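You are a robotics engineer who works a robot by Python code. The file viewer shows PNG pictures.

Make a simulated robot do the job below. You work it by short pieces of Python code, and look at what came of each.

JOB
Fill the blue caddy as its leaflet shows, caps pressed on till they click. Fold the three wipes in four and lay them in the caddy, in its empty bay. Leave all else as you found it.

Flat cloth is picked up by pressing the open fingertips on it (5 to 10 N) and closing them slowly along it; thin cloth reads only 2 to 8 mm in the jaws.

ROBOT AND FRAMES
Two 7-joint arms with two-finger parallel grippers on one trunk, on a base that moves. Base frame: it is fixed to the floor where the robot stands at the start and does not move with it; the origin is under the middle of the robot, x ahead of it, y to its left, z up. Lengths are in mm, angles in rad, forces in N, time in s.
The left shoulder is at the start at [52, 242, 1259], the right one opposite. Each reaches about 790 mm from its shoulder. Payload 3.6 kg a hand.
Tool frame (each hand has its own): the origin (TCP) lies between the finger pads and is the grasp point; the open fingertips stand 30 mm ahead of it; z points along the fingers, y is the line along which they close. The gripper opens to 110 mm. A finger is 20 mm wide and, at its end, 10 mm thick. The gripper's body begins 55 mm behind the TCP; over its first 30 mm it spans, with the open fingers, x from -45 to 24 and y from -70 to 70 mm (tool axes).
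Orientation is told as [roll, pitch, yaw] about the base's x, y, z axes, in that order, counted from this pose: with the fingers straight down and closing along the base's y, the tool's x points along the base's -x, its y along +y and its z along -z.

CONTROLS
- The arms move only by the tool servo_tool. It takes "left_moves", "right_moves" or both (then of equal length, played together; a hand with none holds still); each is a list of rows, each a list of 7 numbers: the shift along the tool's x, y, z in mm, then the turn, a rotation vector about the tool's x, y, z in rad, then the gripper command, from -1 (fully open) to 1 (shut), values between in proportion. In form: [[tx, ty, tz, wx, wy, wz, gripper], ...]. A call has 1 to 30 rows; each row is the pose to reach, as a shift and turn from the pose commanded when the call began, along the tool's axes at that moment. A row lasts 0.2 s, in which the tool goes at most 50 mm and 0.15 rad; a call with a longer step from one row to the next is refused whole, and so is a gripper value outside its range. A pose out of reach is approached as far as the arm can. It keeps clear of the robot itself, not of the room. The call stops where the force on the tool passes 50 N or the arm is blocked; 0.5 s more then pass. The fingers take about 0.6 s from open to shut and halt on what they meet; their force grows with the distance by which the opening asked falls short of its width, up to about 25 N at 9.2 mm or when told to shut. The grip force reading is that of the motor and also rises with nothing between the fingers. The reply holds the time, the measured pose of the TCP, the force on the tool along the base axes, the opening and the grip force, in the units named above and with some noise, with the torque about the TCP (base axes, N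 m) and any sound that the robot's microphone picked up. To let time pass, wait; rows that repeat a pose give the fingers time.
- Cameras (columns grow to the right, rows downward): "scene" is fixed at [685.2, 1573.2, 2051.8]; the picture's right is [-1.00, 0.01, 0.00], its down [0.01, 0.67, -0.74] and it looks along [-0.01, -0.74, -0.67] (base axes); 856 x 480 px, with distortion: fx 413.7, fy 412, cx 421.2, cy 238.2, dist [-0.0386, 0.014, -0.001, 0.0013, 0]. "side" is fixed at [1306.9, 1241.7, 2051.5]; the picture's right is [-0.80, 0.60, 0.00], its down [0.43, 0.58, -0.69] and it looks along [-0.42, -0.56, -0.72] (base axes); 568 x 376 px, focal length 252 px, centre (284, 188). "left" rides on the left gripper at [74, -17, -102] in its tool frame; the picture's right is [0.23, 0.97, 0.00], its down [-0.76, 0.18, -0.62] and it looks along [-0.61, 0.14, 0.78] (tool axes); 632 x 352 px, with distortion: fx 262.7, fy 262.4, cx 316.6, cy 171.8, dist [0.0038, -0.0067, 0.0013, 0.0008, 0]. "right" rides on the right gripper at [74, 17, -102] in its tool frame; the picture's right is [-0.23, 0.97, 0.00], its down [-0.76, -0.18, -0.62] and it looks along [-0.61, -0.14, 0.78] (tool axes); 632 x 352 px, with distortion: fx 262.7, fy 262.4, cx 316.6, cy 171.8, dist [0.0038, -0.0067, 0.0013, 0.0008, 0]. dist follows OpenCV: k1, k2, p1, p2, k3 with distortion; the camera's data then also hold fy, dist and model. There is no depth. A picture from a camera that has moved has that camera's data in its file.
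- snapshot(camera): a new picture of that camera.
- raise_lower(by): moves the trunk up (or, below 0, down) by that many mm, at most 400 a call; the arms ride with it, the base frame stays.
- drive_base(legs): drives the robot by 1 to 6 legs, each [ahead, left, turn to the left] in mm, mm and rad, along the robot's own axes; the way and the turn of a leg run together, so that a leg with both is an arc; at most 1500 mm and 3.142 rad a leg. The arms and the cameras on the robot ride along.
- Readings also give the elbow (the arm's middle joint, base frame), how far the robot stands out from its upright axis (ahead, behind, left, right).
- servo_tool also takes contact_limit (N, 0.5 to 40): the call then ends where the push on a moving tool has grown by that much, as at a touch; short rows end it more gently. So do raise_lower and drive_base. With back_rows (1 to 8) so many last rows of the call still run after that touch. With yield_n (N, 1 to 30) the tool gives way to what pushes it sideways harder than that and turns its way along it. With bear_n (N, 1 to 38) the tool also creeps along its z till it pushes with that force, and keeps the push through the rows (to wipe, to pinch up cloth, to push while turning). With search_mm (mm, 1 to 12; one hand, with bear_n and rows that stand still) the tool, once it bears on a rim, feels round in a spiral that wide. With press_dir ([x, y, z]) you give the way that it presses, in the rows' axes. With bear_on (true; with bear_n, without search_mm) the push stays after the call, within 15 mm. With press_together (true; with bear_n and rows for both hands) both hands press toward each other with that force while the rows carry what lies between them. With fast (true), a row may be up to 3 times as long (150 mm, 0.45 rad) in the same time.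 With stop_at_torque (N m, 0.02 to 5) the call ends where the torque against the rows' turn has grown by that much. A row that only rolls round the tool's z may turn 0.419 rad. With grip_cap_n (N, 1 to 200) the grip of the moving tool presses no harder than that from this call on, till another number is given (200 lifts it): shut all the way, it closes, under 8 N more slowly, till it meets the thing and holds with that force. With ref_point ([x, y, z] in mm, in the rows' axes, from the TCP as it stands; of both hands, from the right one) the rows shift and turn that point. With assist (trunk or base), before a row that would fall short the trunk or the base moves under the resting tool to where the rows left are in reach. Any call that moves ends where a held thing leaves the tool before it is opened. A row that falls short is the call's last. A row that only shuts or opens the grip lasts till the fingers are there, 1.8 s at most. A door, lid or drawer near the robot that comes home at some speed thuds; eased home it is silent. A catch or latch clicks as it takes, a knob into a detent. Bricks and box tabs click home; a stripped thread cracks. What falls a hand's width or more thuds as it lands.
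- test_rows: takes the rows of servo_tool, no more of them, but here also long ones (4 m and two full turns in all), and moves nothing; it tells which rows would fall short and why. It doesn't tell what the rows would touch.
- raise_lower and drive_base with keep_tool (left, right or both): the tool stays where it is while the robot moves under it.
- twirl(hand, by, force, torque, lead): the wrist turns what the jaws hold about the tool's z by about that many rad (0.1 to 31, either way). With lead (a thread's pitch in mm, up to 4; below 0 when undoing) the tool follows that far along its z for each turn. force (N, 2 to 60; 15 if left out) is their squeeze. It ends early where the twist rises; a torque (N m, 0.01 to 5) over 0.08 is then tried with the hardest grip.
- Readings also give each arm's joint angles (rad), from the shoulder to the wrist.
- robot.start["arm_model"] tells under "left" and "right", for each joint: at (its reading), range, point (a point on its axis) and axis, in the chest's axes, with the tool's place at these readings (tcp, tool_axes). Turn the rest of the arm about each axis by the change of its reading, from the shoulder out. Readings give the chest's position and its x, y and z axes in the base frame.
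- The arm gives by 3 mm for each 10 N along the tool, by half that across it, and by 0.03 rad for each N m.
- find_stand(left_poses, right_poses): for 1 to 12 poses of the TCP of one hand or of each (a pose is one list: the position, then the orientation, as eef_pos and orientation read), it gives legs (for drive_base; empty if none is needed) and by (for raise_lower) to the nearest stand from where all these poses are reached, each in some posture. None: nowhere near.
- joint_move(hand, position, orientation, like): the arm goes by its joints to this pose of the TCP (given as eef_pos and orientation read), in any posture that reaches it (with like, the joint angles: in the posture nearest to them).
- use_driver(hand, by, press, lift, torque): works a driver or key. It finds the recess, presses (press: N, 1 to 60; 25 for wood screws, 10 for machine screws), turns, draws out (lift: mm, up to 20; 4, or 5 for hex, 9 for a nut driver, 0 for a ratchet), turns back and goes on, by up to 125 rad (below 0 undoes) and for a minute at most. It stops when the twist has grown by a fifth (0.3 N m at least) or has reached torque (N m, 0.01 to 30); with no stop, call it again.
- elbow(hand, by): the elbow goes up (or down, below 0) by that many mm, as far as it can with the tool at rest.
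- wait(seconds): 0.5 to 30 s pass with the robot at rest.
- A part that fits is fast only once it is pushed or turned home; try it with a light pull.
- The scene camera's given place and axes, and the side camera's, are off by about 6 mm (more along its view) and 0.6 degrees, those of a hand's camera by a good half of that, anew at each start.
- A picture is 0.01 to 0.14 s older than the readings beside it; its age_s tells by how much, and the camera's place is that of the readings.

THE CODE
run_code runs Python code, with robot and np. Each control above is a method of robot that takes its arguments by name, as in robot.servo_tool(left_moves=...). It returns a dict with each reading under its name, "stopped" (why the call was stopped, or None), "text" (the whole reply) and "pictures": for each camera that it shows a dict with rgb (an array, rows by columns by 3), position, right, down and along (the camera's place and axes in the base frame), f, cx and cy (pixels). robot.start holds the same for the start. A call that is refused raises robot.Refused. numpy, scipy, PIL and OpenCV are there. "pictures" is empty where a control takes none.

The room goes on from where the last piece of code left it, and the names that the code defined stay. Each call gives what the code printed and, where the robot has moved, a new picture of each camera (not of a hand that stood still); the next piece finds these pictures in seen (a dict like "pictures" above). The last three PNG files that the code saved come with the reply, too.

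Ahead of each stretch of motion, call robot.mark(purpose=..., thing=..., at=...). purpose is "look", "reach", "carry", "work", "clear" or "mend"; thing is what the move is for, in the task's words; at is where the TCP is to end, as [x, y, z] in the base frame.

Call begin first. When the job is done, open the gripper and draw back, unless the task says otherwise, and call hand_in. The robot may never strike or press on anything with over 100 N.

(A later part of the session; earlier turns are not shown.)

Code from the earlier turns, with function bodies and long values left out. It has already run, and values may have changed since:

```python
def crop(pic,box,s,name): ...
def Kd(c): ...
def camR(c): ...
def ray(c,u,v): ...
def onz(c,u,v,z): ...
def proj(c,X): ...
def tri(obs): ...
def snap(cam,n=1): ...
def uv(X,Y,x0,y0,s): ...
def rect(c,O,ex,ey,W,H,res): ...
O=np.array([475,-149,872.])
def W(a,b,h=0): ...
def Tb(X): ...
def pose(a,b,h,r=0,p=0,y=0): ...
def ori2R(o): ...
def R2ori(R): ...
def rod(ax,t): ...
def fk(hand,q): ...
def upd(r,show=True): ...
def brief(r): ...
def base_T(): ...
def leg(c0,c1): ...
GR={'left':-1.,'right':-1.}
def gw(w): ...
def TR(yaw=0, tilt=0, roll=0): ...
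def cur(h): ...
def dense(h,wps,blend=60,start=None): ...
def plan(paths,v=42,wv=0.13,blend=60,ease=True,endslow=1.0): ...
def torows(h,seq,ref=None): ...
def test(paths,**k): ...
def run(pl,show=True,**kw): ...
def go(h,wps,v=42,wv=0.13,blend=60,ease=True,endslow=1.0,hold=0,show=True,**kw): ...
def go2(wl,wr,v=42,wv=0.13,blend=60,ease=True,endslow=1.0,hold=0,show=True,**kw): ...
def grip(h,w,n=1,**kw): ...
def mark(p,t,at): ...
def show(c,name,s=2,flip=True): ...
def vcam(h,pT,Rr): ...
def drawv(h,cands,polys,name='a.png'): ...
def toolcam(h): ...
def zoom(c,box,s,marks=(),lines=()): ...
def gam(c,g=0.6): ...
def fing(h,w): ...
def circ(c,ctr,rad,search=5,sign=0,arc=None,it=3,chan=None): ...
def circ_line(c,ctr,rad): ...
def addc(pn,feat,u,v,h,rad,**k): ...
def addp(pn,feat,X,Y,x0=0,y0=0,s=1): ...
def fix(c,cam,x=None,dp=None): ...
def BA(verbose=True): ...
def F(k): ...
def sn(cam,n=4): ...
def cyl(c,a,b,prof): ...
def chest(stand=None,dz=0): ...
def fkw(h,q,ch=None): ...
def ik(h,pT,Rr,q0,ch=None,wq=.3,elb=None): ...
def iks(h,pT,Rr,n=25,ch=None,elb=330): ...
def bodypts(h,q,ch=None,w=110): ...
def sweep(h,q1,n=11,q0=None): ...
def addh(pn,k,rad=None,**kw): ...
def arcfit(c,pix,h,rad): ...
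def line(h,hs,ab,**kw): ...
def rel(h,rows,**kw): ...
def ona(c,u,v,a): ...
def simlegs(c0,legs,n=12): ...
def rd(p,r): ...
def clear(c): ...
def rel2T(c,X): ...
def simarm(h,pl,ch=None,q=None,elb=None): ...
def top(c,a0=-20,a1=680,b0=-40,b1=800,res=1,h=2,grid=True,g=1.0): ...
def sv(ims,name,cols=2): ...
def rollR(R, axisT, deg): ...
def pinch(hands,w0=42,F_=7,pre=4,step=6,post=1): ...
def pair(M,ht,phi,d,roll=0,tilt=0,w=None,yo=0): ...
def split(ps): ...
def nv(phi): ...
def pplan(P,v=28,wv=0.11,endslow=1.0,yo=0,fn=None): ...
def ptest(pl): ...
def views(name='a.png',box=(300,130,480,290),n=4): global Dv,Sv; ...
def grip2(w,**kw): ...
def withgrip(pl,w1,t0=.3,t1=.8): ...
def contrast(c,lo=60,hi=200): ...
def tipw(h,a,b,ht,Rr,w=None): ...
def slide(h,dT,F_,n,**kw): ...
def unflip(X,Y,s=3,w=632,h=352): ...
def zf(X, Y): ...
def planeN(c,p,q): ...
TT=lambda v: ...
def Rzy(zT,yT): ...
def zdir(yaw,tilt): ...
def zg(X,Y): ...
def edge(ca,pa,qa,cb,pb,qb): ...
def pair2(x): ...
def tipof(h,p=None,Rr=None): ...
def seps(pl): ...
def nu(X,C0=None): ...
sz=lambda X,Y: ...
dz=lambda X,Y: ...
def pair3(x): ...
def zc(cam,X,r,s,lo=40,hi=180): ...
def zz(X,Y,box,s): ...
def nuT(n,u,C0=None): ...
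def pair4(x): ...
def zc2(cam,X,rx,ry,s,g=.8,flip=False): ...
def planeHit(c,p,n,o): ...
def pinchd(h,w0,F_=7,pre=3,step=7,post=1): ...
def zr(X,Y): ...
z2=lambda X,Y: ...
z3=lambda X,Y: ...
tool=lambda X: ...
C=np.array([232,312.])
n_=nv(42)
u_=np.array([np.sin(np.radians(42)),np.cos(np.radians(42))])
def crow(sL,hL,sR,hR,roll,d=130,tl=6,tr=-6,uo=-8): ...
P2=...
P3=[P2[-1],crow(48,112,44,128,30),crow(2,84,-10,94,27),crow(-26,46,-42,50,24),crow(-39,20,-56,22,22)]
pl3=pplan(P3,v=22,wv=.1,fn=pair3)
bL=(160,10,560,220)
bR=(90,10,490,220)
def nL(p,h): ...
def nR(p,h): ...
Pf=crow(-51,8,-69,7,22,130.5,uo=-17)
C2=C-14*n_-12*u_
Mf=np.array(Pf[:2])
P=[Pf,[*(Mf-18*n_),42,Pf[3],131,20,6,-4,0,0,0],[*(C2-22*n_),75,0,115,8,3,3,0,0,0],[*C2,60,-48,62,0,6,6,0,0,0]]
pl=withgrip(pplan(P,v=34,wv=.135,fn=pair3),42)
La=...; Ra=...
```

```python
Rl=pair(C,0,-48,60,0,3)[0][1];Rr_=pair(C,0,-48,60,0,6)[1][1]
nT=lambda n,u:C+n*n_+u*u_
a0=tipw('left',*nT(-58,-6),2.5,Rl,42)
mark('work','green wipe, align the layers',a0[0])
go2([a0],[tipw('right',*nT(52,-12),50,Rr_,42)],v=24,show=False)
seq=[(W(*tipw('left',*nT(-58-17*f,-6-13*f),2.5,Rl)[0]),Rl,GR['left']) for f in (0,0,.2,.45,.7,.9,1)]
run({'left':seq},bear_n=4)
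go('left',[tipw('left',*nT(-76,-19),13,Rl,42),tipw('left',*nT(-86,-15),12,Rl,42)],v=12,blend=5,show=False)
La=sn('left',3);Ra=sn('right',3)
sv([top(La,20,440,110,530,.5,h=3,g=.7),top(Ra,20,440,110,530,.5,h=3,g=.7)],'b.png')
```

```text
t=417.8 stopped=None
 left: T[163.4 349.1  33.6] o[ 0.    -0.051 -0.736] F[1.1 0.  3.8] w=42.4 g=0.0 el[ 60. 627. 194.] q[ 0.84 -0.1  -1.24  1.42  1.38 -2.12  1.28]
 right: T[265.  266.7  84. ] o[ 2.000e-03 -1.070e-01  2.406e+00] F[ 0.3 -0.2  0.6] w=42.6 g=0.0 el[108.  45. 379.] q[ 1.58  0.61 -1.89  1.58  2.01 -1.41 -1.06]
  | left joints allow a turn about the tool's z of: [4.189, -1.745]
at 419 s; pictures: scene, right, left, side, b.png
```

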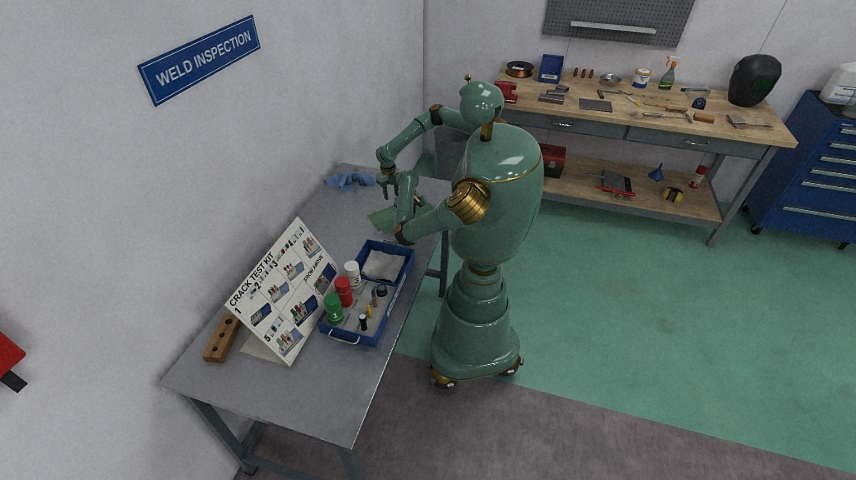

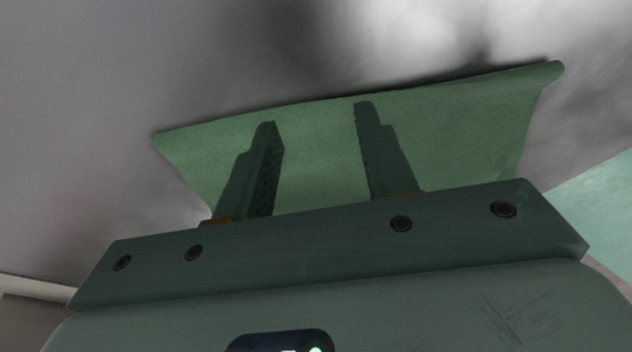

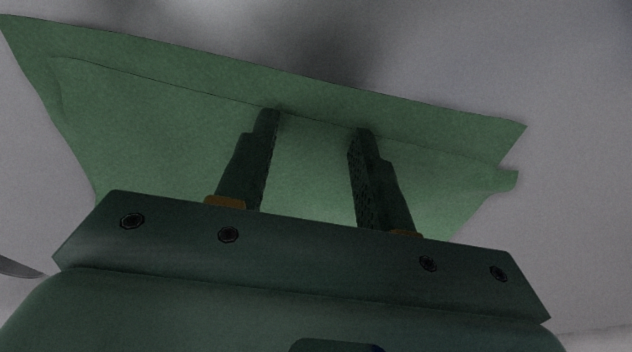

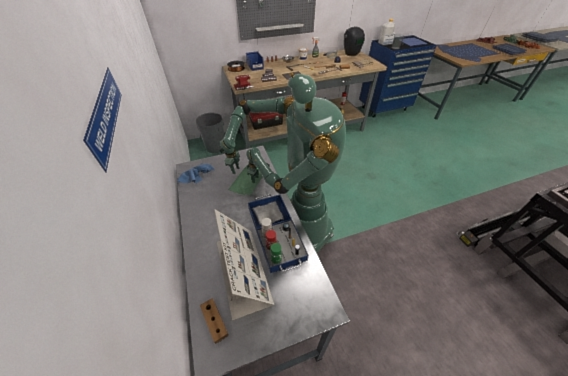

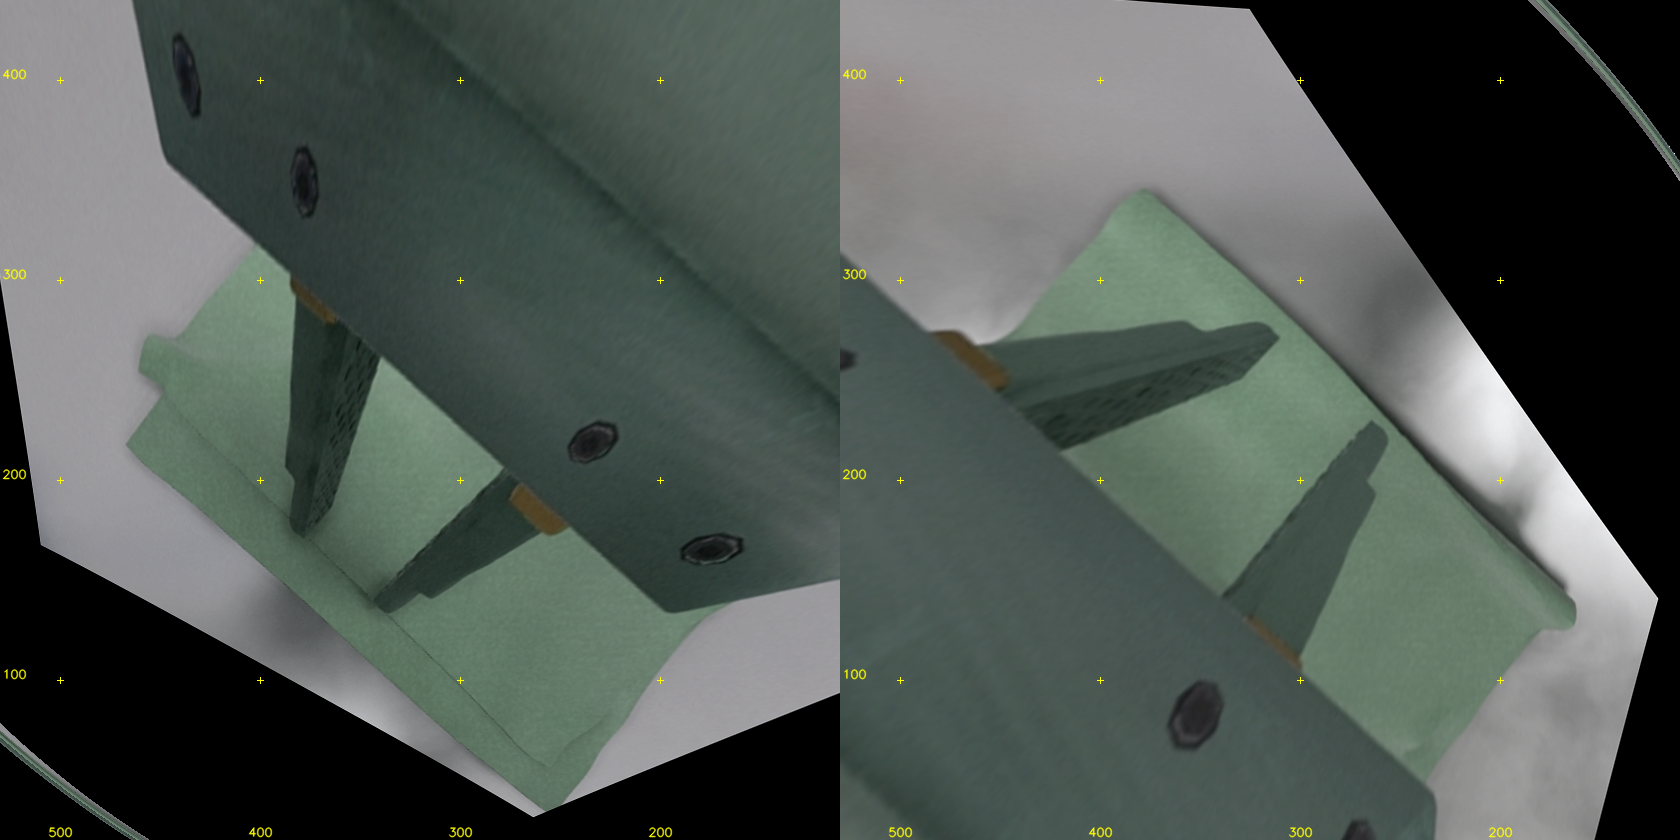

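```python
Pn=[*nT(-66,-15),30,43.7,133,0,0,0,0,0,0]
lt,rt=tipof('left'),tipof('right')
Mn=(lt+rt)[:2]/2
P=[[*Mn,31,-48,69,0,3,6,0,0,-38],[*nT(-25,-14),62,-30,80,0,3,4,0,0,-10],[*nT(-48,-15),62,8,118,0,1,1,0,0,0],Pn]
pl=withgrip(pplan(P,v=34,wv=.135,fn=pair3),26)
if ptest(pl):
    mark('mend','green wipe, top corners',Tb(pl['left'][-1][0]))
    run(pl)
    La=sn('left',3);Ra=sn('right',3)
    sv([zoom(gam(La,.7),(160,10,560,220),4)[::-1,::-1],zoom(gam(Ra,.7),(90,10,490,220),4)[::-1,::-1]],'a.png',1)
```

```text
14 rows: every row is in reach
t=422.3 stopped=None
 left: T[265.  441.4  63.2] o[ 4.000e-03 -2.000e-03 -2.333e+00] F[0.5 0.7 0.2] w=25.4 g=0.1 el[ 83. 663. 211.] q[ 0.92  0.   -0.96  1.3   1.48 -2.25 -0.57]
 right: T[ 81.1 248.6  64.3] o[-0.004 -0.002  0.807] F[ 0.3 -0.5  0.2] w=26.7 g=0.0 el[ 68.  -9. 386.] q[ 1.62  0.82 -2.18  2.34  1.46 -1.36  1.2 ]
  | left joints allow a turn about the tool's z of: [2.443, -3.665]
  | right joints allow a turn about the tool's z of: [1.745, -4.189]
at 422 s; pictures: scene, right, left, side, a.png
```

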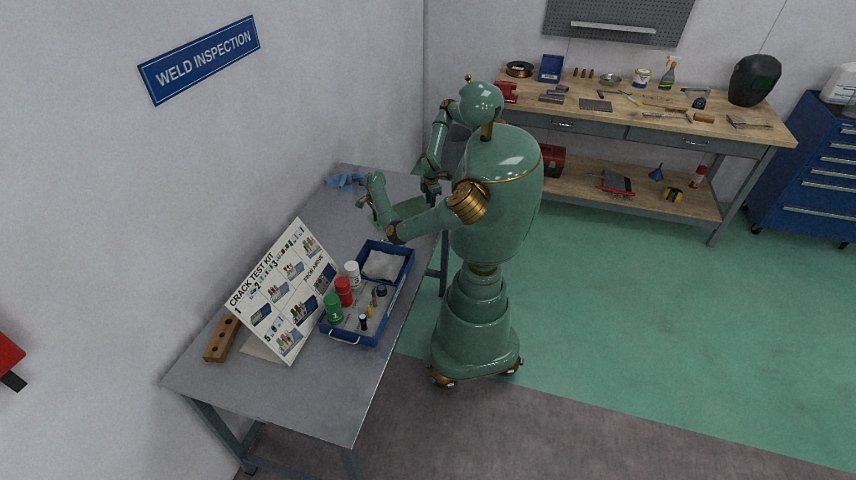

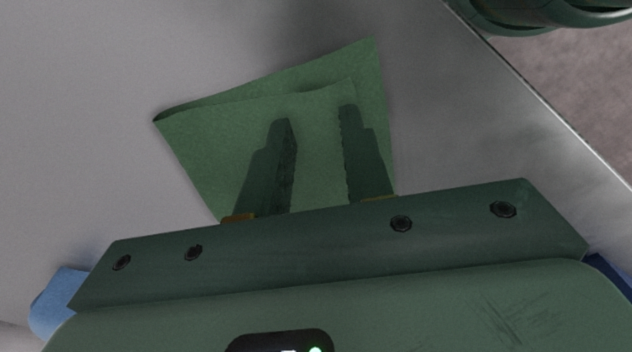

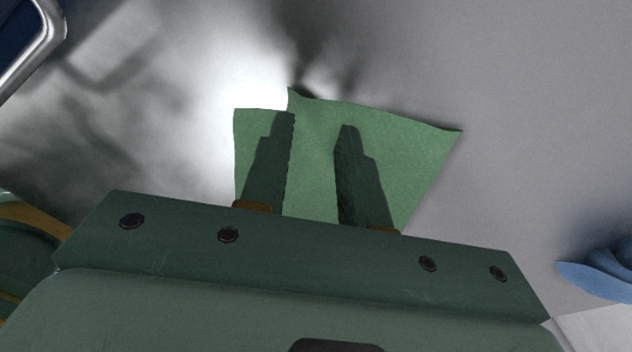

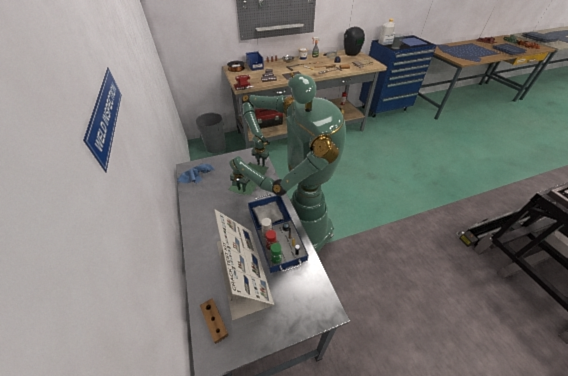

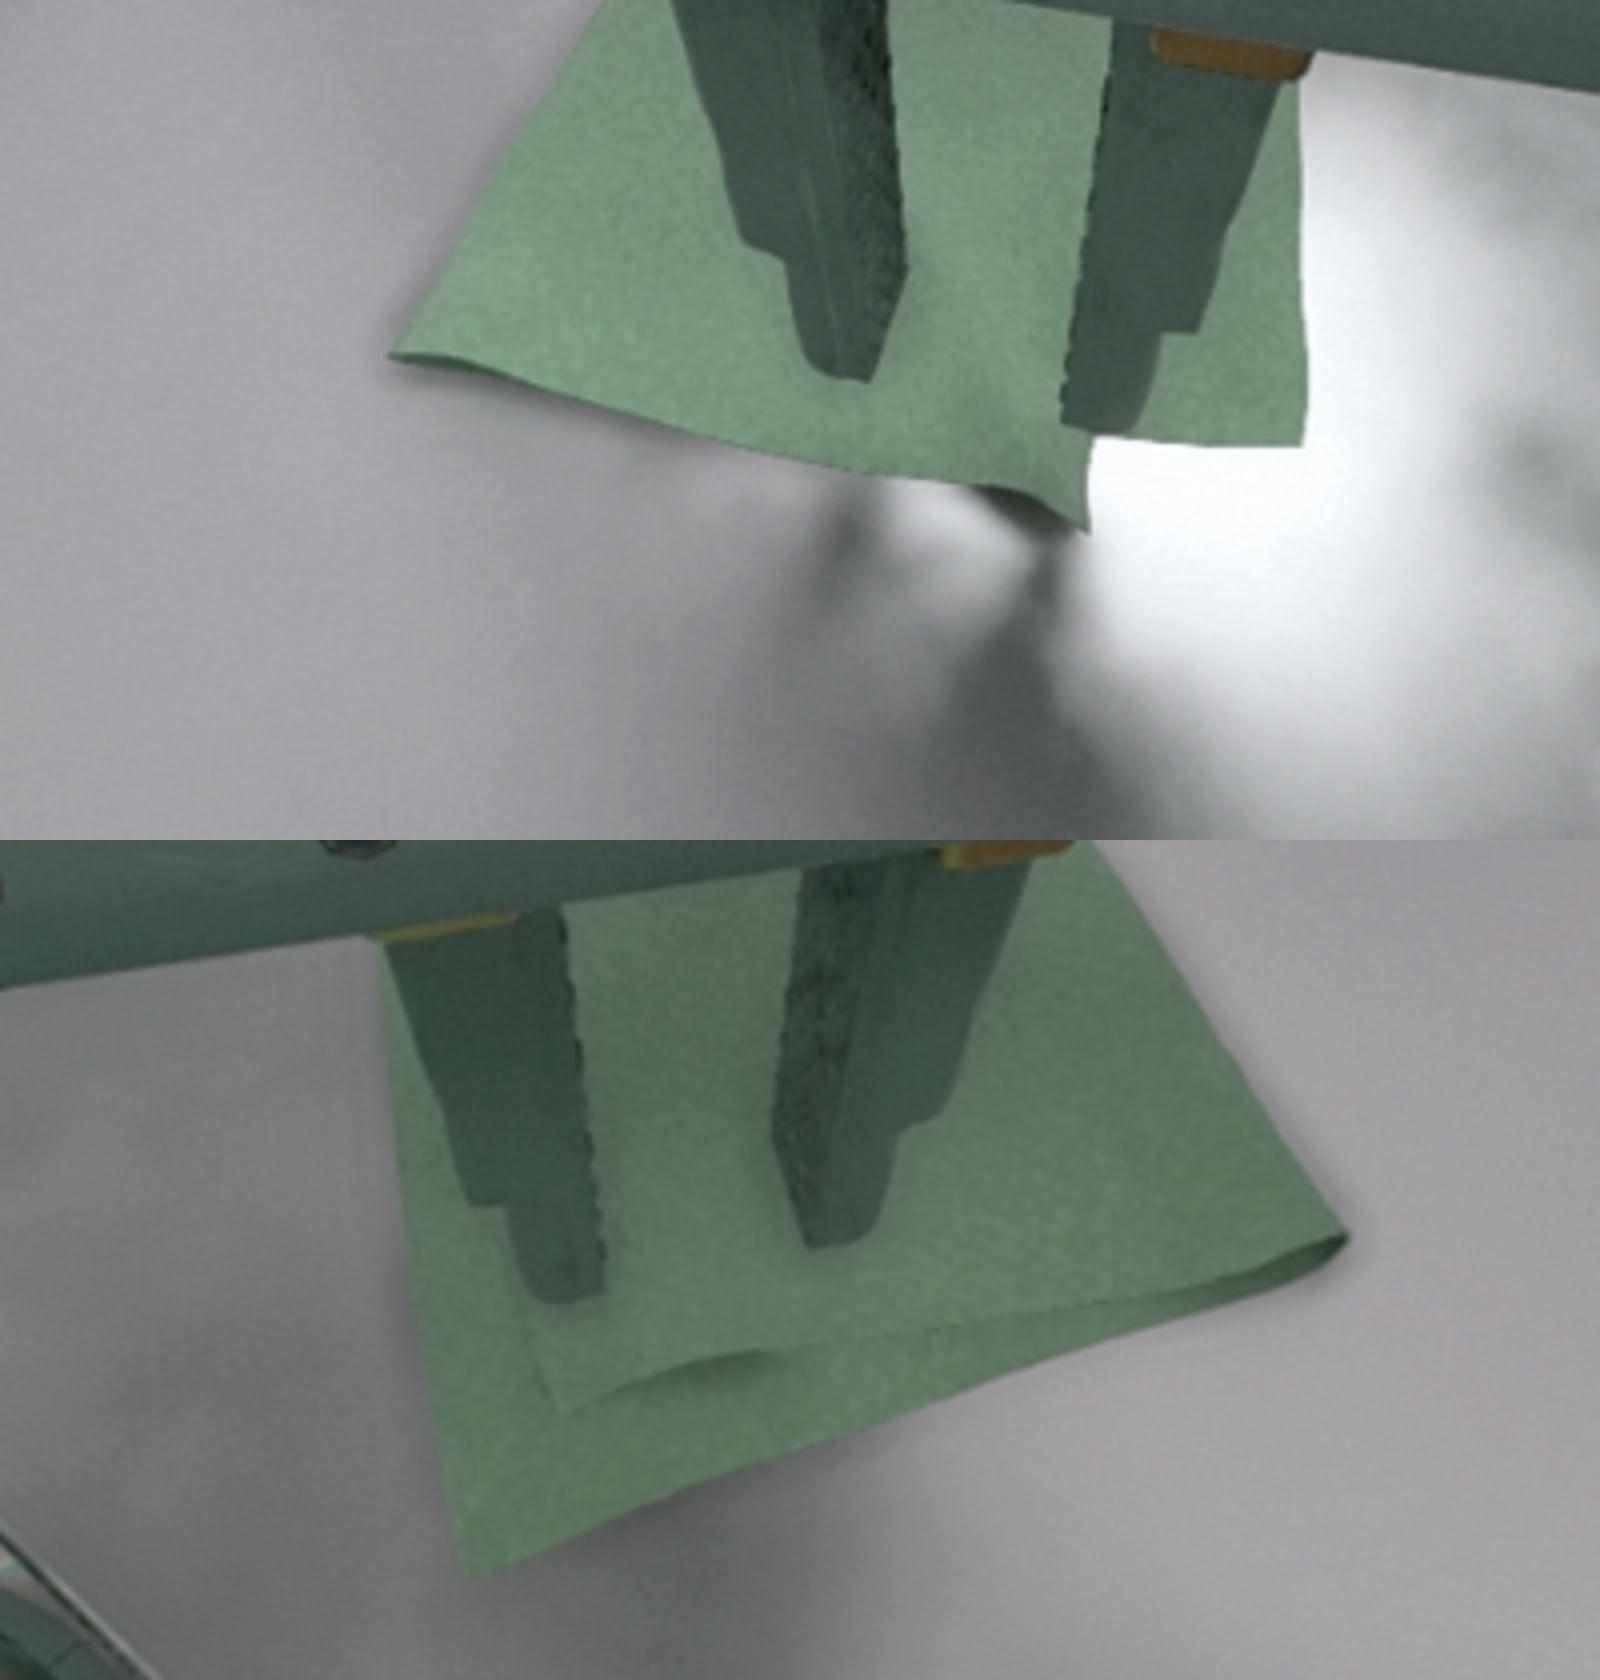

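```python
print('TL',nL((1090,532),3),'top side',nL((900,478),3),nL((700,435),3),'BL',nL((1303,445),2),'bottom side',nL((1100,436),2),'fold',nL((388,355),5))
print('TR',nR((562,1415),3),'top edge',nR((525,1300),3),'top side',nR((900,1330),3),'BR',nR((472,1578),2),'bottom side',nR((900,1415),2),'fold',nR((1350,1237),5))
print(nu(tipof('left'),C),nu(tipof('right'),C))
```

```text
TL [-83. 128.   3.] top side [-52. 126.   3.] [-18. 125.   3.] BL [-116.  106.    2.] bottom side [-83. 111.   2.] fold [ 39. 122.   5.]
TR [ -93. -161.    3.] top edge [ -95. -141.    3.] top side [ -38. -161.    3.] BR [-109. -179.    2.] bottom side [ -43. -173.    2.] fold [  41. -165.    5.]
[-62. 118.  30.] [ -70. -148.   30.]
at 422 s; pictures: none, as the robot has not moved
```

```python
def crow2(sL,hL,sR,hR,roll=0,uo=-17,d=133): return crow(sL,hL,sR,hR,roll,d,0,0,uo)
Pp=crow2(-62,3.5,-72,4)
pl=pplan([Pn,Pp],v=16,fn=pair3)
mark('mend','green wipe, top corners',Tb(pl['left'][-1][0]))
run(pl,show=False)
pinch(['left','right'],w0=26,F_=5,pre=2,step=7,post=1)
P=[crow2(-62,1,-72,2),crow2(-54,26,-64,27,4)]
run(pplan(P,v=16,fn=pair3))
La=sn('left',3);Ra=sn('right',3)
sv([zoom(gam(La,.7),(160,10,560,220),4)[::-1,::-1],zoom(gam(Ra,.7),(90,10,490,220),4)[::-1,::-1]],'a.png',1)
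```

```text
t=430.7 stopped=None
 left: T[262.9 439.3  33.8] o[-4.00e-03 -2.00e-03 -2.34e+00] F[ 0.1 -0.1  3.7] w=0.0 g=19.6 el[ 77. 659. 204.] q[ 0.89 -0.01 -0.98  1.23  1.38 -2.13 -0.68]
 right: T[ 77.2 248.8  35.1] o[0.  0.  0.8] F[ 0.1 -0.9  5.5] w=0.0 g=3.8 el[ 69.  -5. 365.] q[ 1.54  0.8  -2.19  2.28  1.37 -1.32  1.21]
  | left joints allow a turn about the tool's z of: [2.269, -3.491]
  | right joints allow a turn about the tool's z of: [1.745, -4.189]
t=431.8 stopped=None
 left: T[268.2 435.7  58. ] o[ 0.07   0.    -2.345] F[0.4 0.4 0.1] w=0.0 g=19.6 el[ 79. 669. 206.] q[ 0.89  0.02 -0.96  1.33  1.39 -2.14 -0.65]
 right: T[ 83.1 244.5  60.6] o[-0.071 -0.002  0.798] F[ 0.3 -0.6  0.2] w=0.0 g=4.1 el[ 73.  -4. 382.] q[ 1.61  0.8  -2.19  2.35  1.41 -1.42  1.3 ]
  | left joints allow a turn about the tool's z of: [2.269, -3.491]
  | right joints allow a turn about the tool's z of: [1.745, -4.363]
at 432 s; pictures: scene, right, left, side, a.png
```

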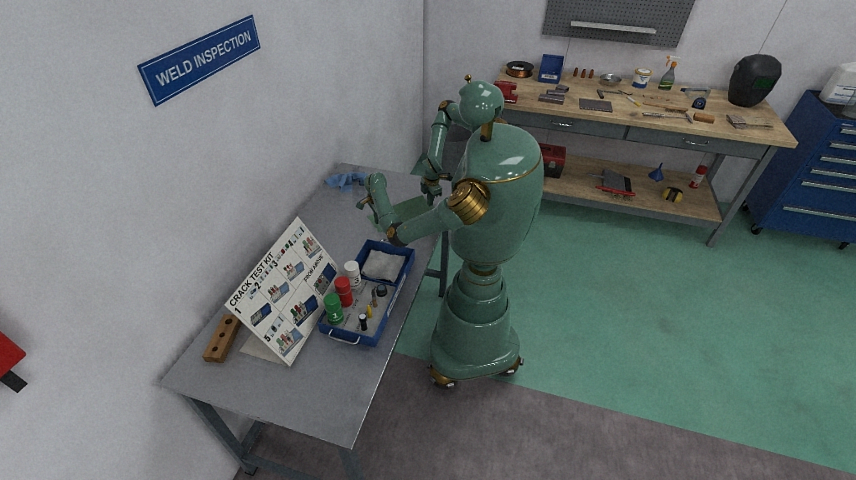

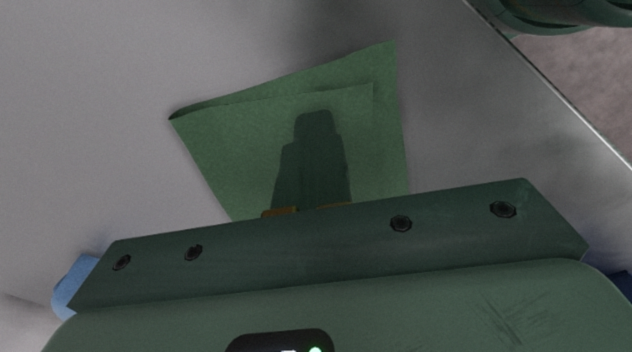

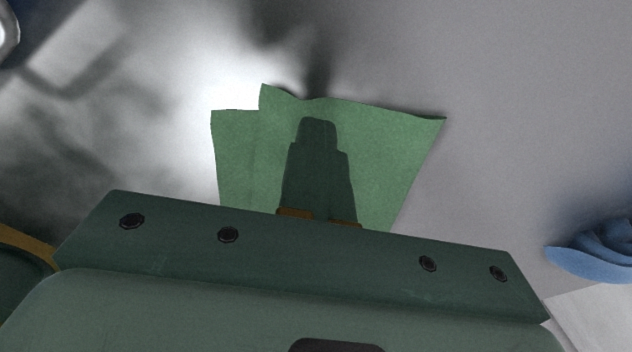

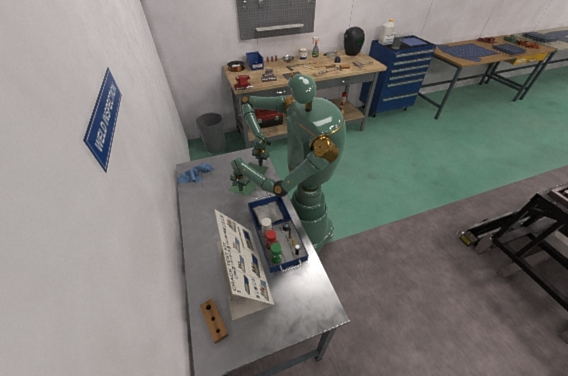

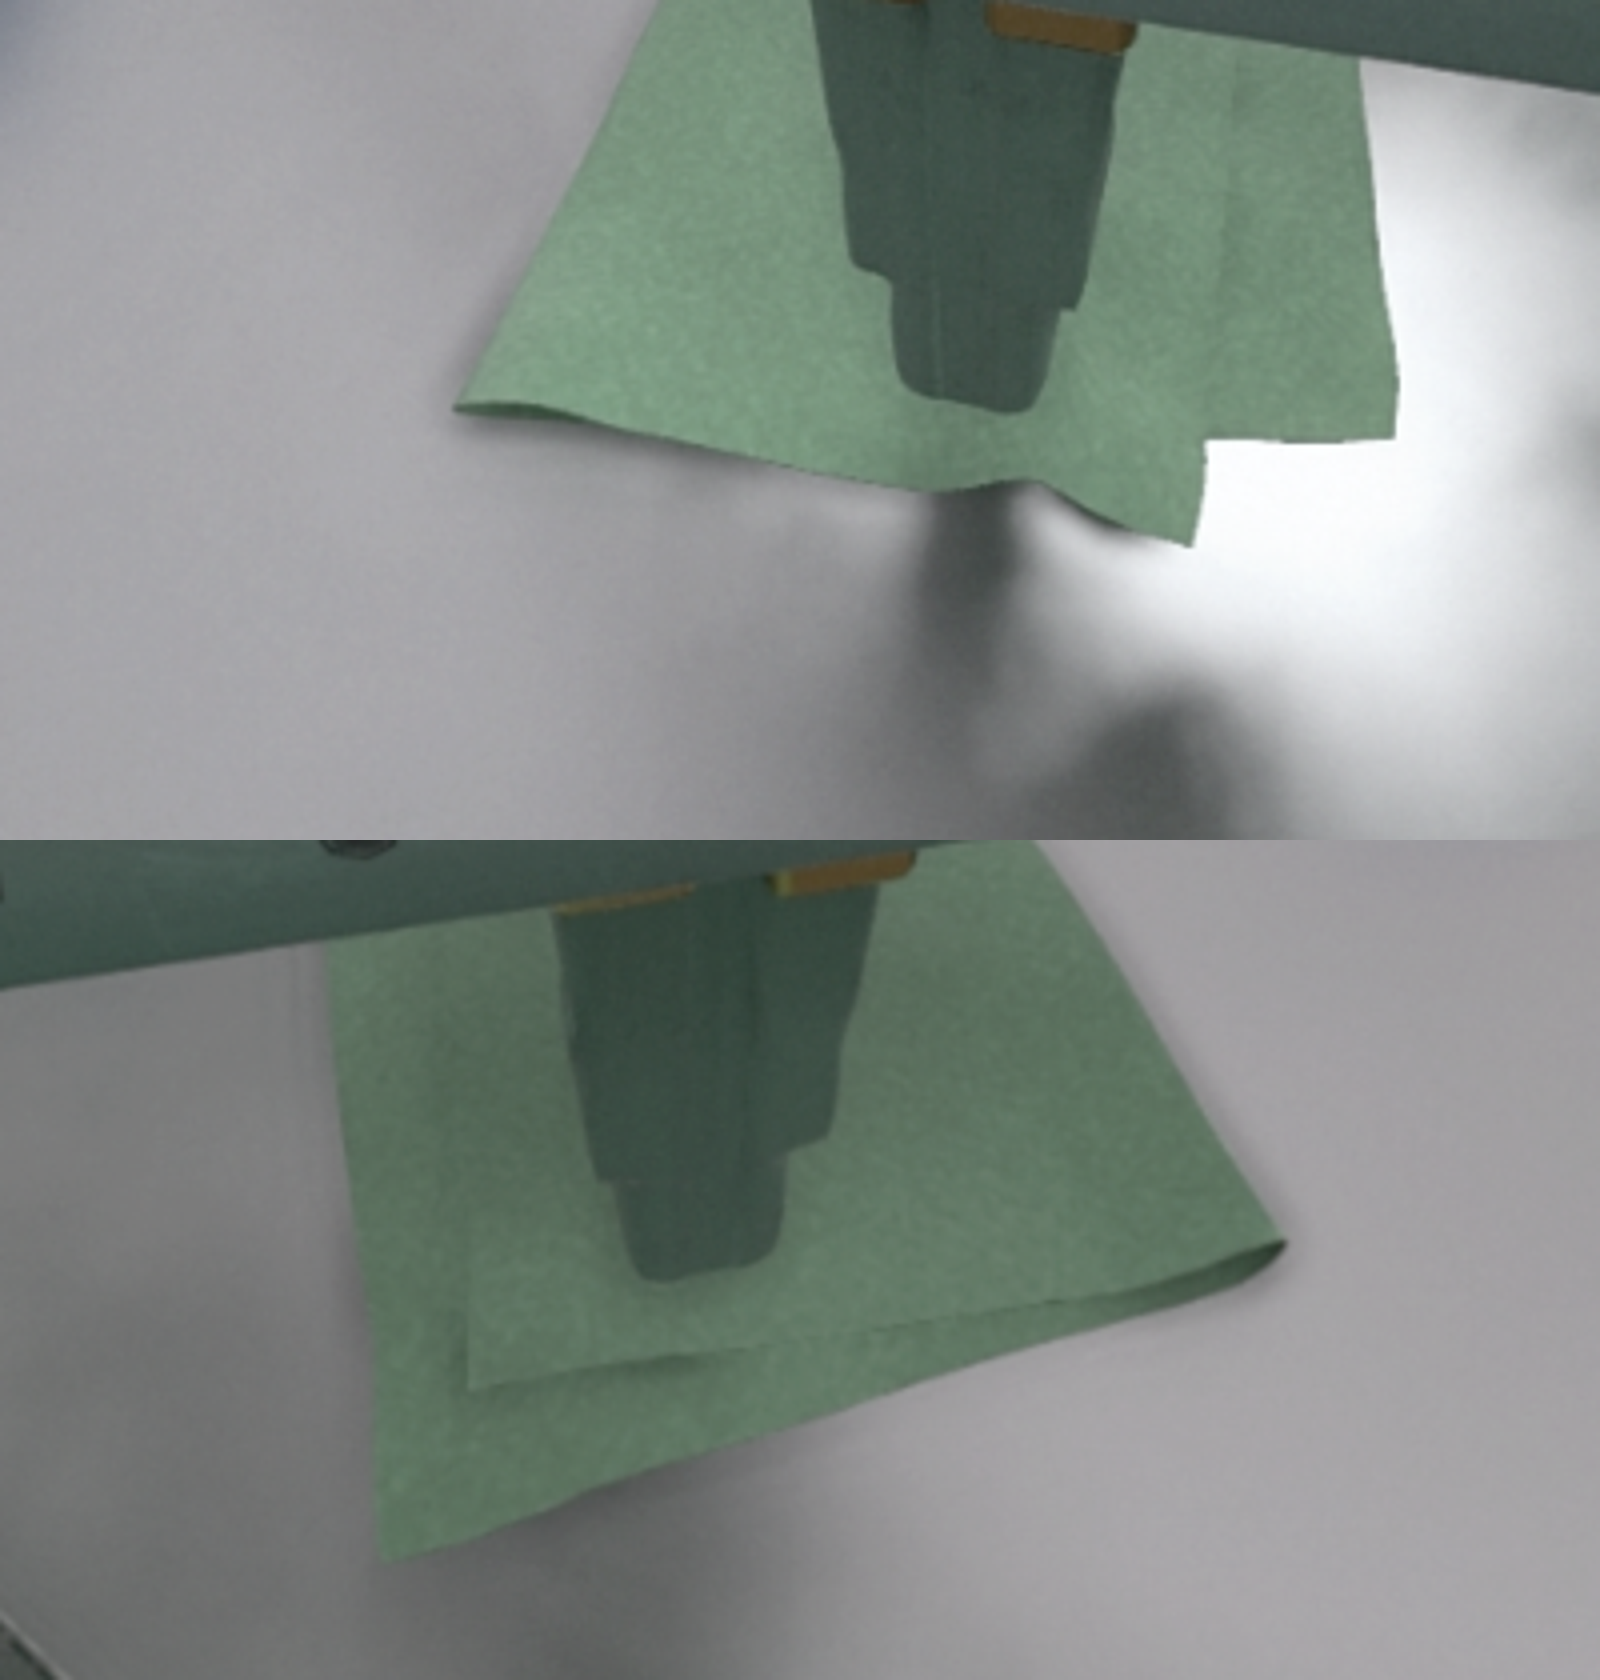

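```python
TL=nL((1193,547),3);TRc=nR((470,1390),3)
print('TL',TL,'BL',nL((1395,438),2),'TR',TRc,'BR',nR((382,1562),2),'folds',nL((453,408),5),nR((1288,1242),5))
sL=TL[0]+27;sR=TRc[0]+27
uo=(TL[1]+TRc[1])/2;dd=(TL[1]-TRc[1])/2-13
Pp=crow2(sL,4,sR,4.5,0,uo,dd)
pl=withgrip(pplan([P[-1],crow2(sL,16,sR,16,0,uo,dd),Pp],v=9,fn=pair3),38,0,.6)
mark('mend','green wipe, top corners',Tb(pl['left'][-1][0]))
run(pl)
pinch(['left','right'],w0=38,F_=7.5,pre=3,step=8,post=1)
La=sn('left',3);Ra=sn('right',3)
sv([zoom(gam(La,.7),(160,10,560,220),4)[::-1,::-1],zoom(gam(Ra,.7),(90,10,490,220),4)[::-1,::-1]],'a.png',1)
```

```text
TL [-88. 129.   3.] BL [-118.  106.    2.] TR [ -97. -157.    3.] BR [-112. -178.    2.] folds [ 33. 126.   5.] [  41. -165.    5.]
t=433.4 stopped=None
 left: T[264.  438.8  37.1] o[ 2.000e-03  2.000e-03 -2.335e+00] F[-0.2  0.6  0.4] w=38.0 g=0.3 el[ 78. 660. 205.] q[ 0.89 -0.   -0.98  1.24  1.39 -2.14 -0.66]
 right: T[ 83.5 252.2  38.6] o[-0.002  0.003  0.807] F[ 0.3 -0.6  0.4] w=38.0 g=0.0 el[ 73.  -2. 368.] q[ 1.55  0.79 -2.18  2.27  1.4  -1.33  1.19]
  | left joints allow a turn about the tool's z of: [2.269, -3.491]
  | right joints allow a turn about the tool's z of: [1.745, -4.189]
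t=436.7 stopped=None
 left: T[264.  438.4  33.7] o[ 2.000e-03  0.000e+00 -2.342e+00] F[0.4 0.  4.9] w=2.3 g=25.3 el[ 78. 660. 205.] q[ 0.89 -0.01 -0.99  1.23  1.38 -2.12 -0.68]
 right: T[ 83.9 252.7  34.8] o[0.004 0.004 0.807] F[ 0.3 -2.   8.2] w=2.1 g=23.4 el[ 72.  -1. 365.] q[ 1.54  0.78 -2.17  2.25  1.4  -1.32  1.18]
  | left joints allow a turn about the tool's z of: [2.269, -3.491]
  | right joints allow a turn about the tool's z of: [1.745, -4.189]
at 437 s; pictures: scene, right, left, side, a.png
```

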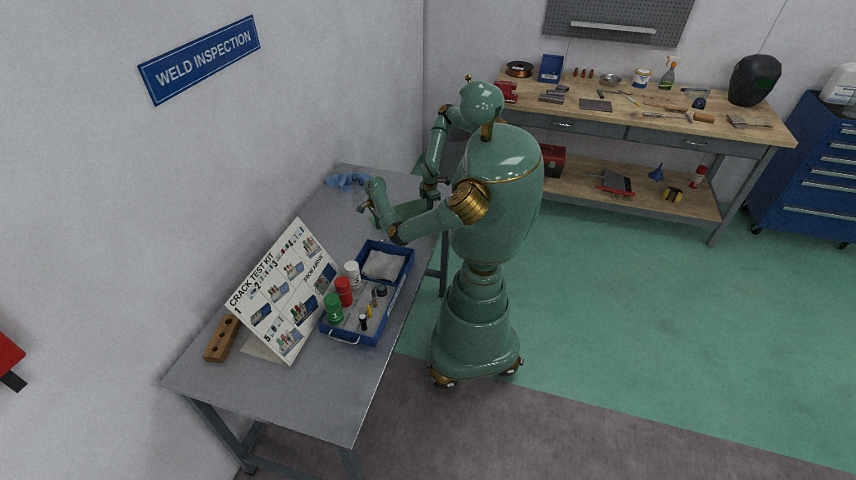

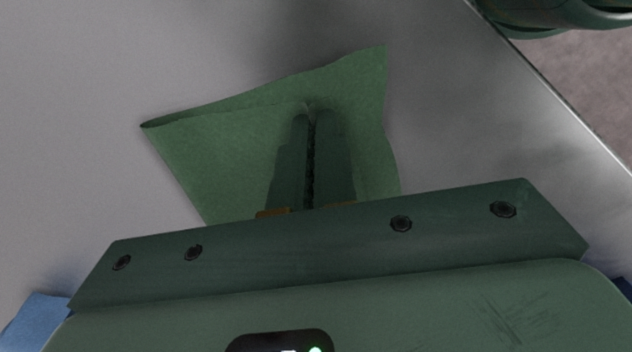

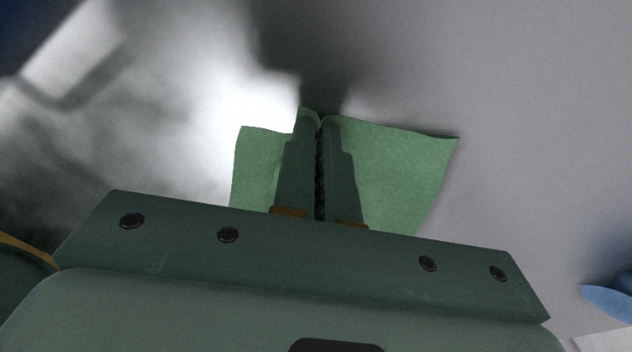

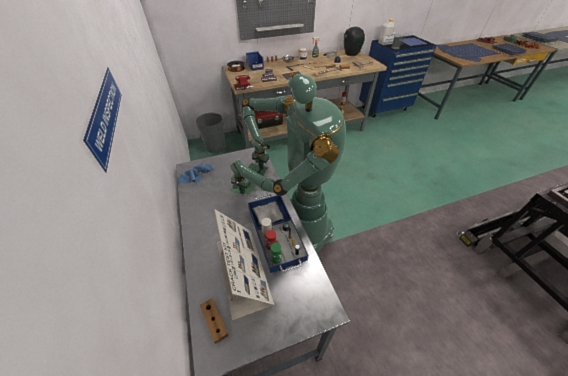

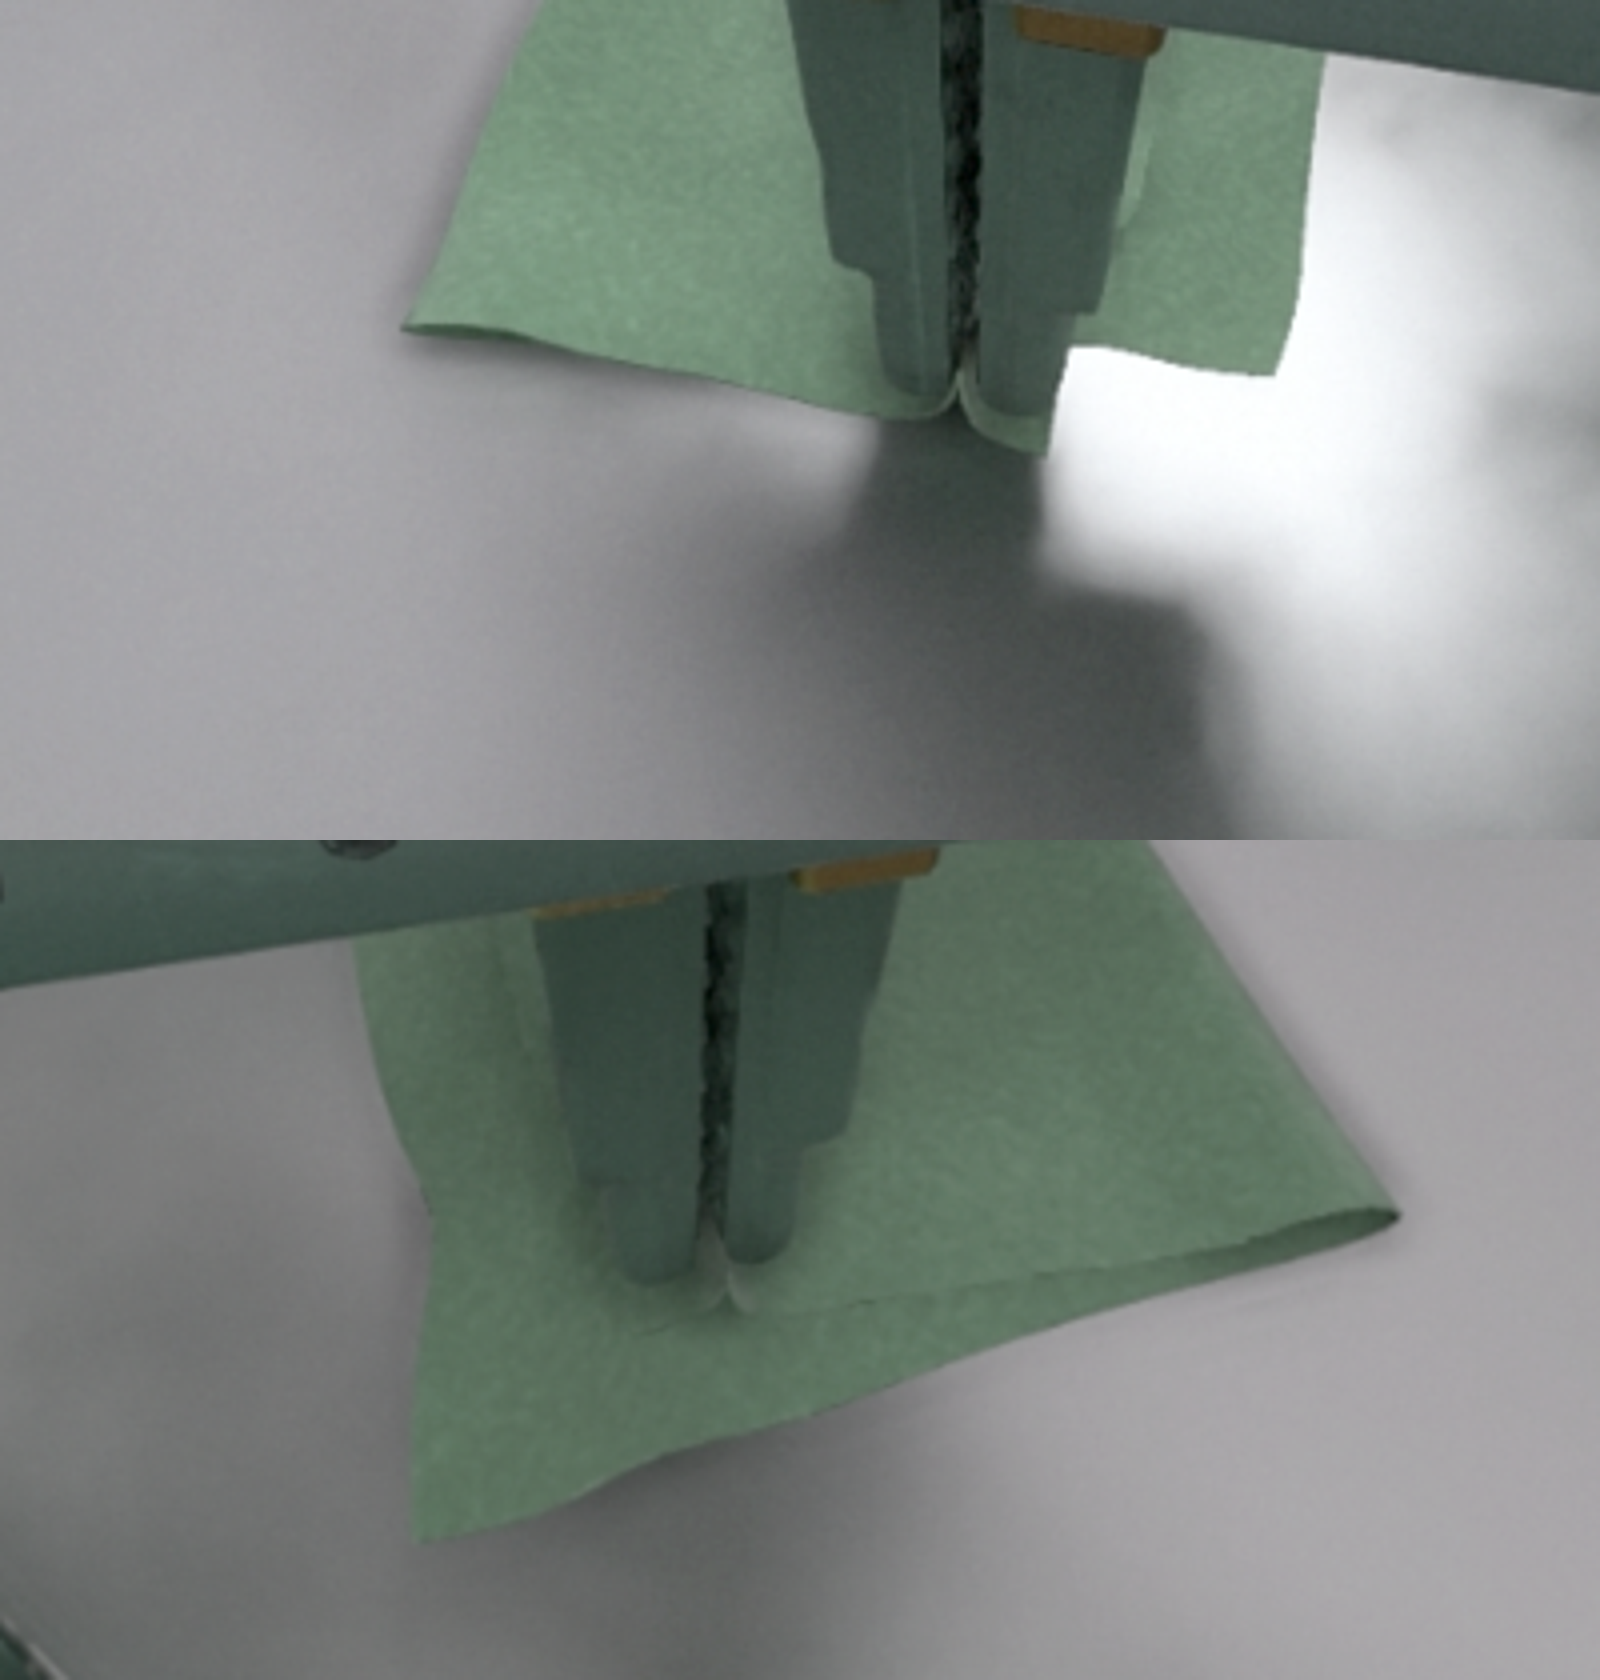

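```python
P=[crow2(sL,1,sR,1,0,uo,dd),crow2(sL+6,20,sR+6,20,2,uo,dd),crow2(sL+16,42,sR+16,42,5,uo-4,dd)]
mark('work','green wipe, first fold',Tb(cur('left')[0])+[0,0,40])
run(pplan(P,v=16,fn=pair3))
La=sn('left',3);Ra=sn('right',3)
sv([zoom(gam(La,.7),(160,10,560,220),4)[::-1,::-1],zoom(gam(Ra,.7),(90,10,490,220),4)[::-1,::-1]],'a.png',1)
```

```text
t=438.1 stopped=None
 left: T[271.6 427.1  73.1] o[ 0.088  0.006 -2.333] F[0.5 0.6 0.1] w=2.3 g=24.7 el[ 84. 664. 213.] q[ 0.92  0.   -0.96  1.34  1.41 -2.16 -0.61]
 right: T[ 90.9 238.7  74. ] o[-0.086 -0.002  0.804] F[ 0.5 -0.7  0.1] w=2.1 g=23.0 el[ 69.  -9. 393.] q[ 1.65  0.82 -2.18  2.36  1.45 -1.44  1.27]
  | left joints allow a turn about the tool's z of: [2.269, -3.665]
  | right joints allow a turn about the tool's z of: [1.745, -4.363]
at 438 s; pictures: scene, right, left, side, a.png
```

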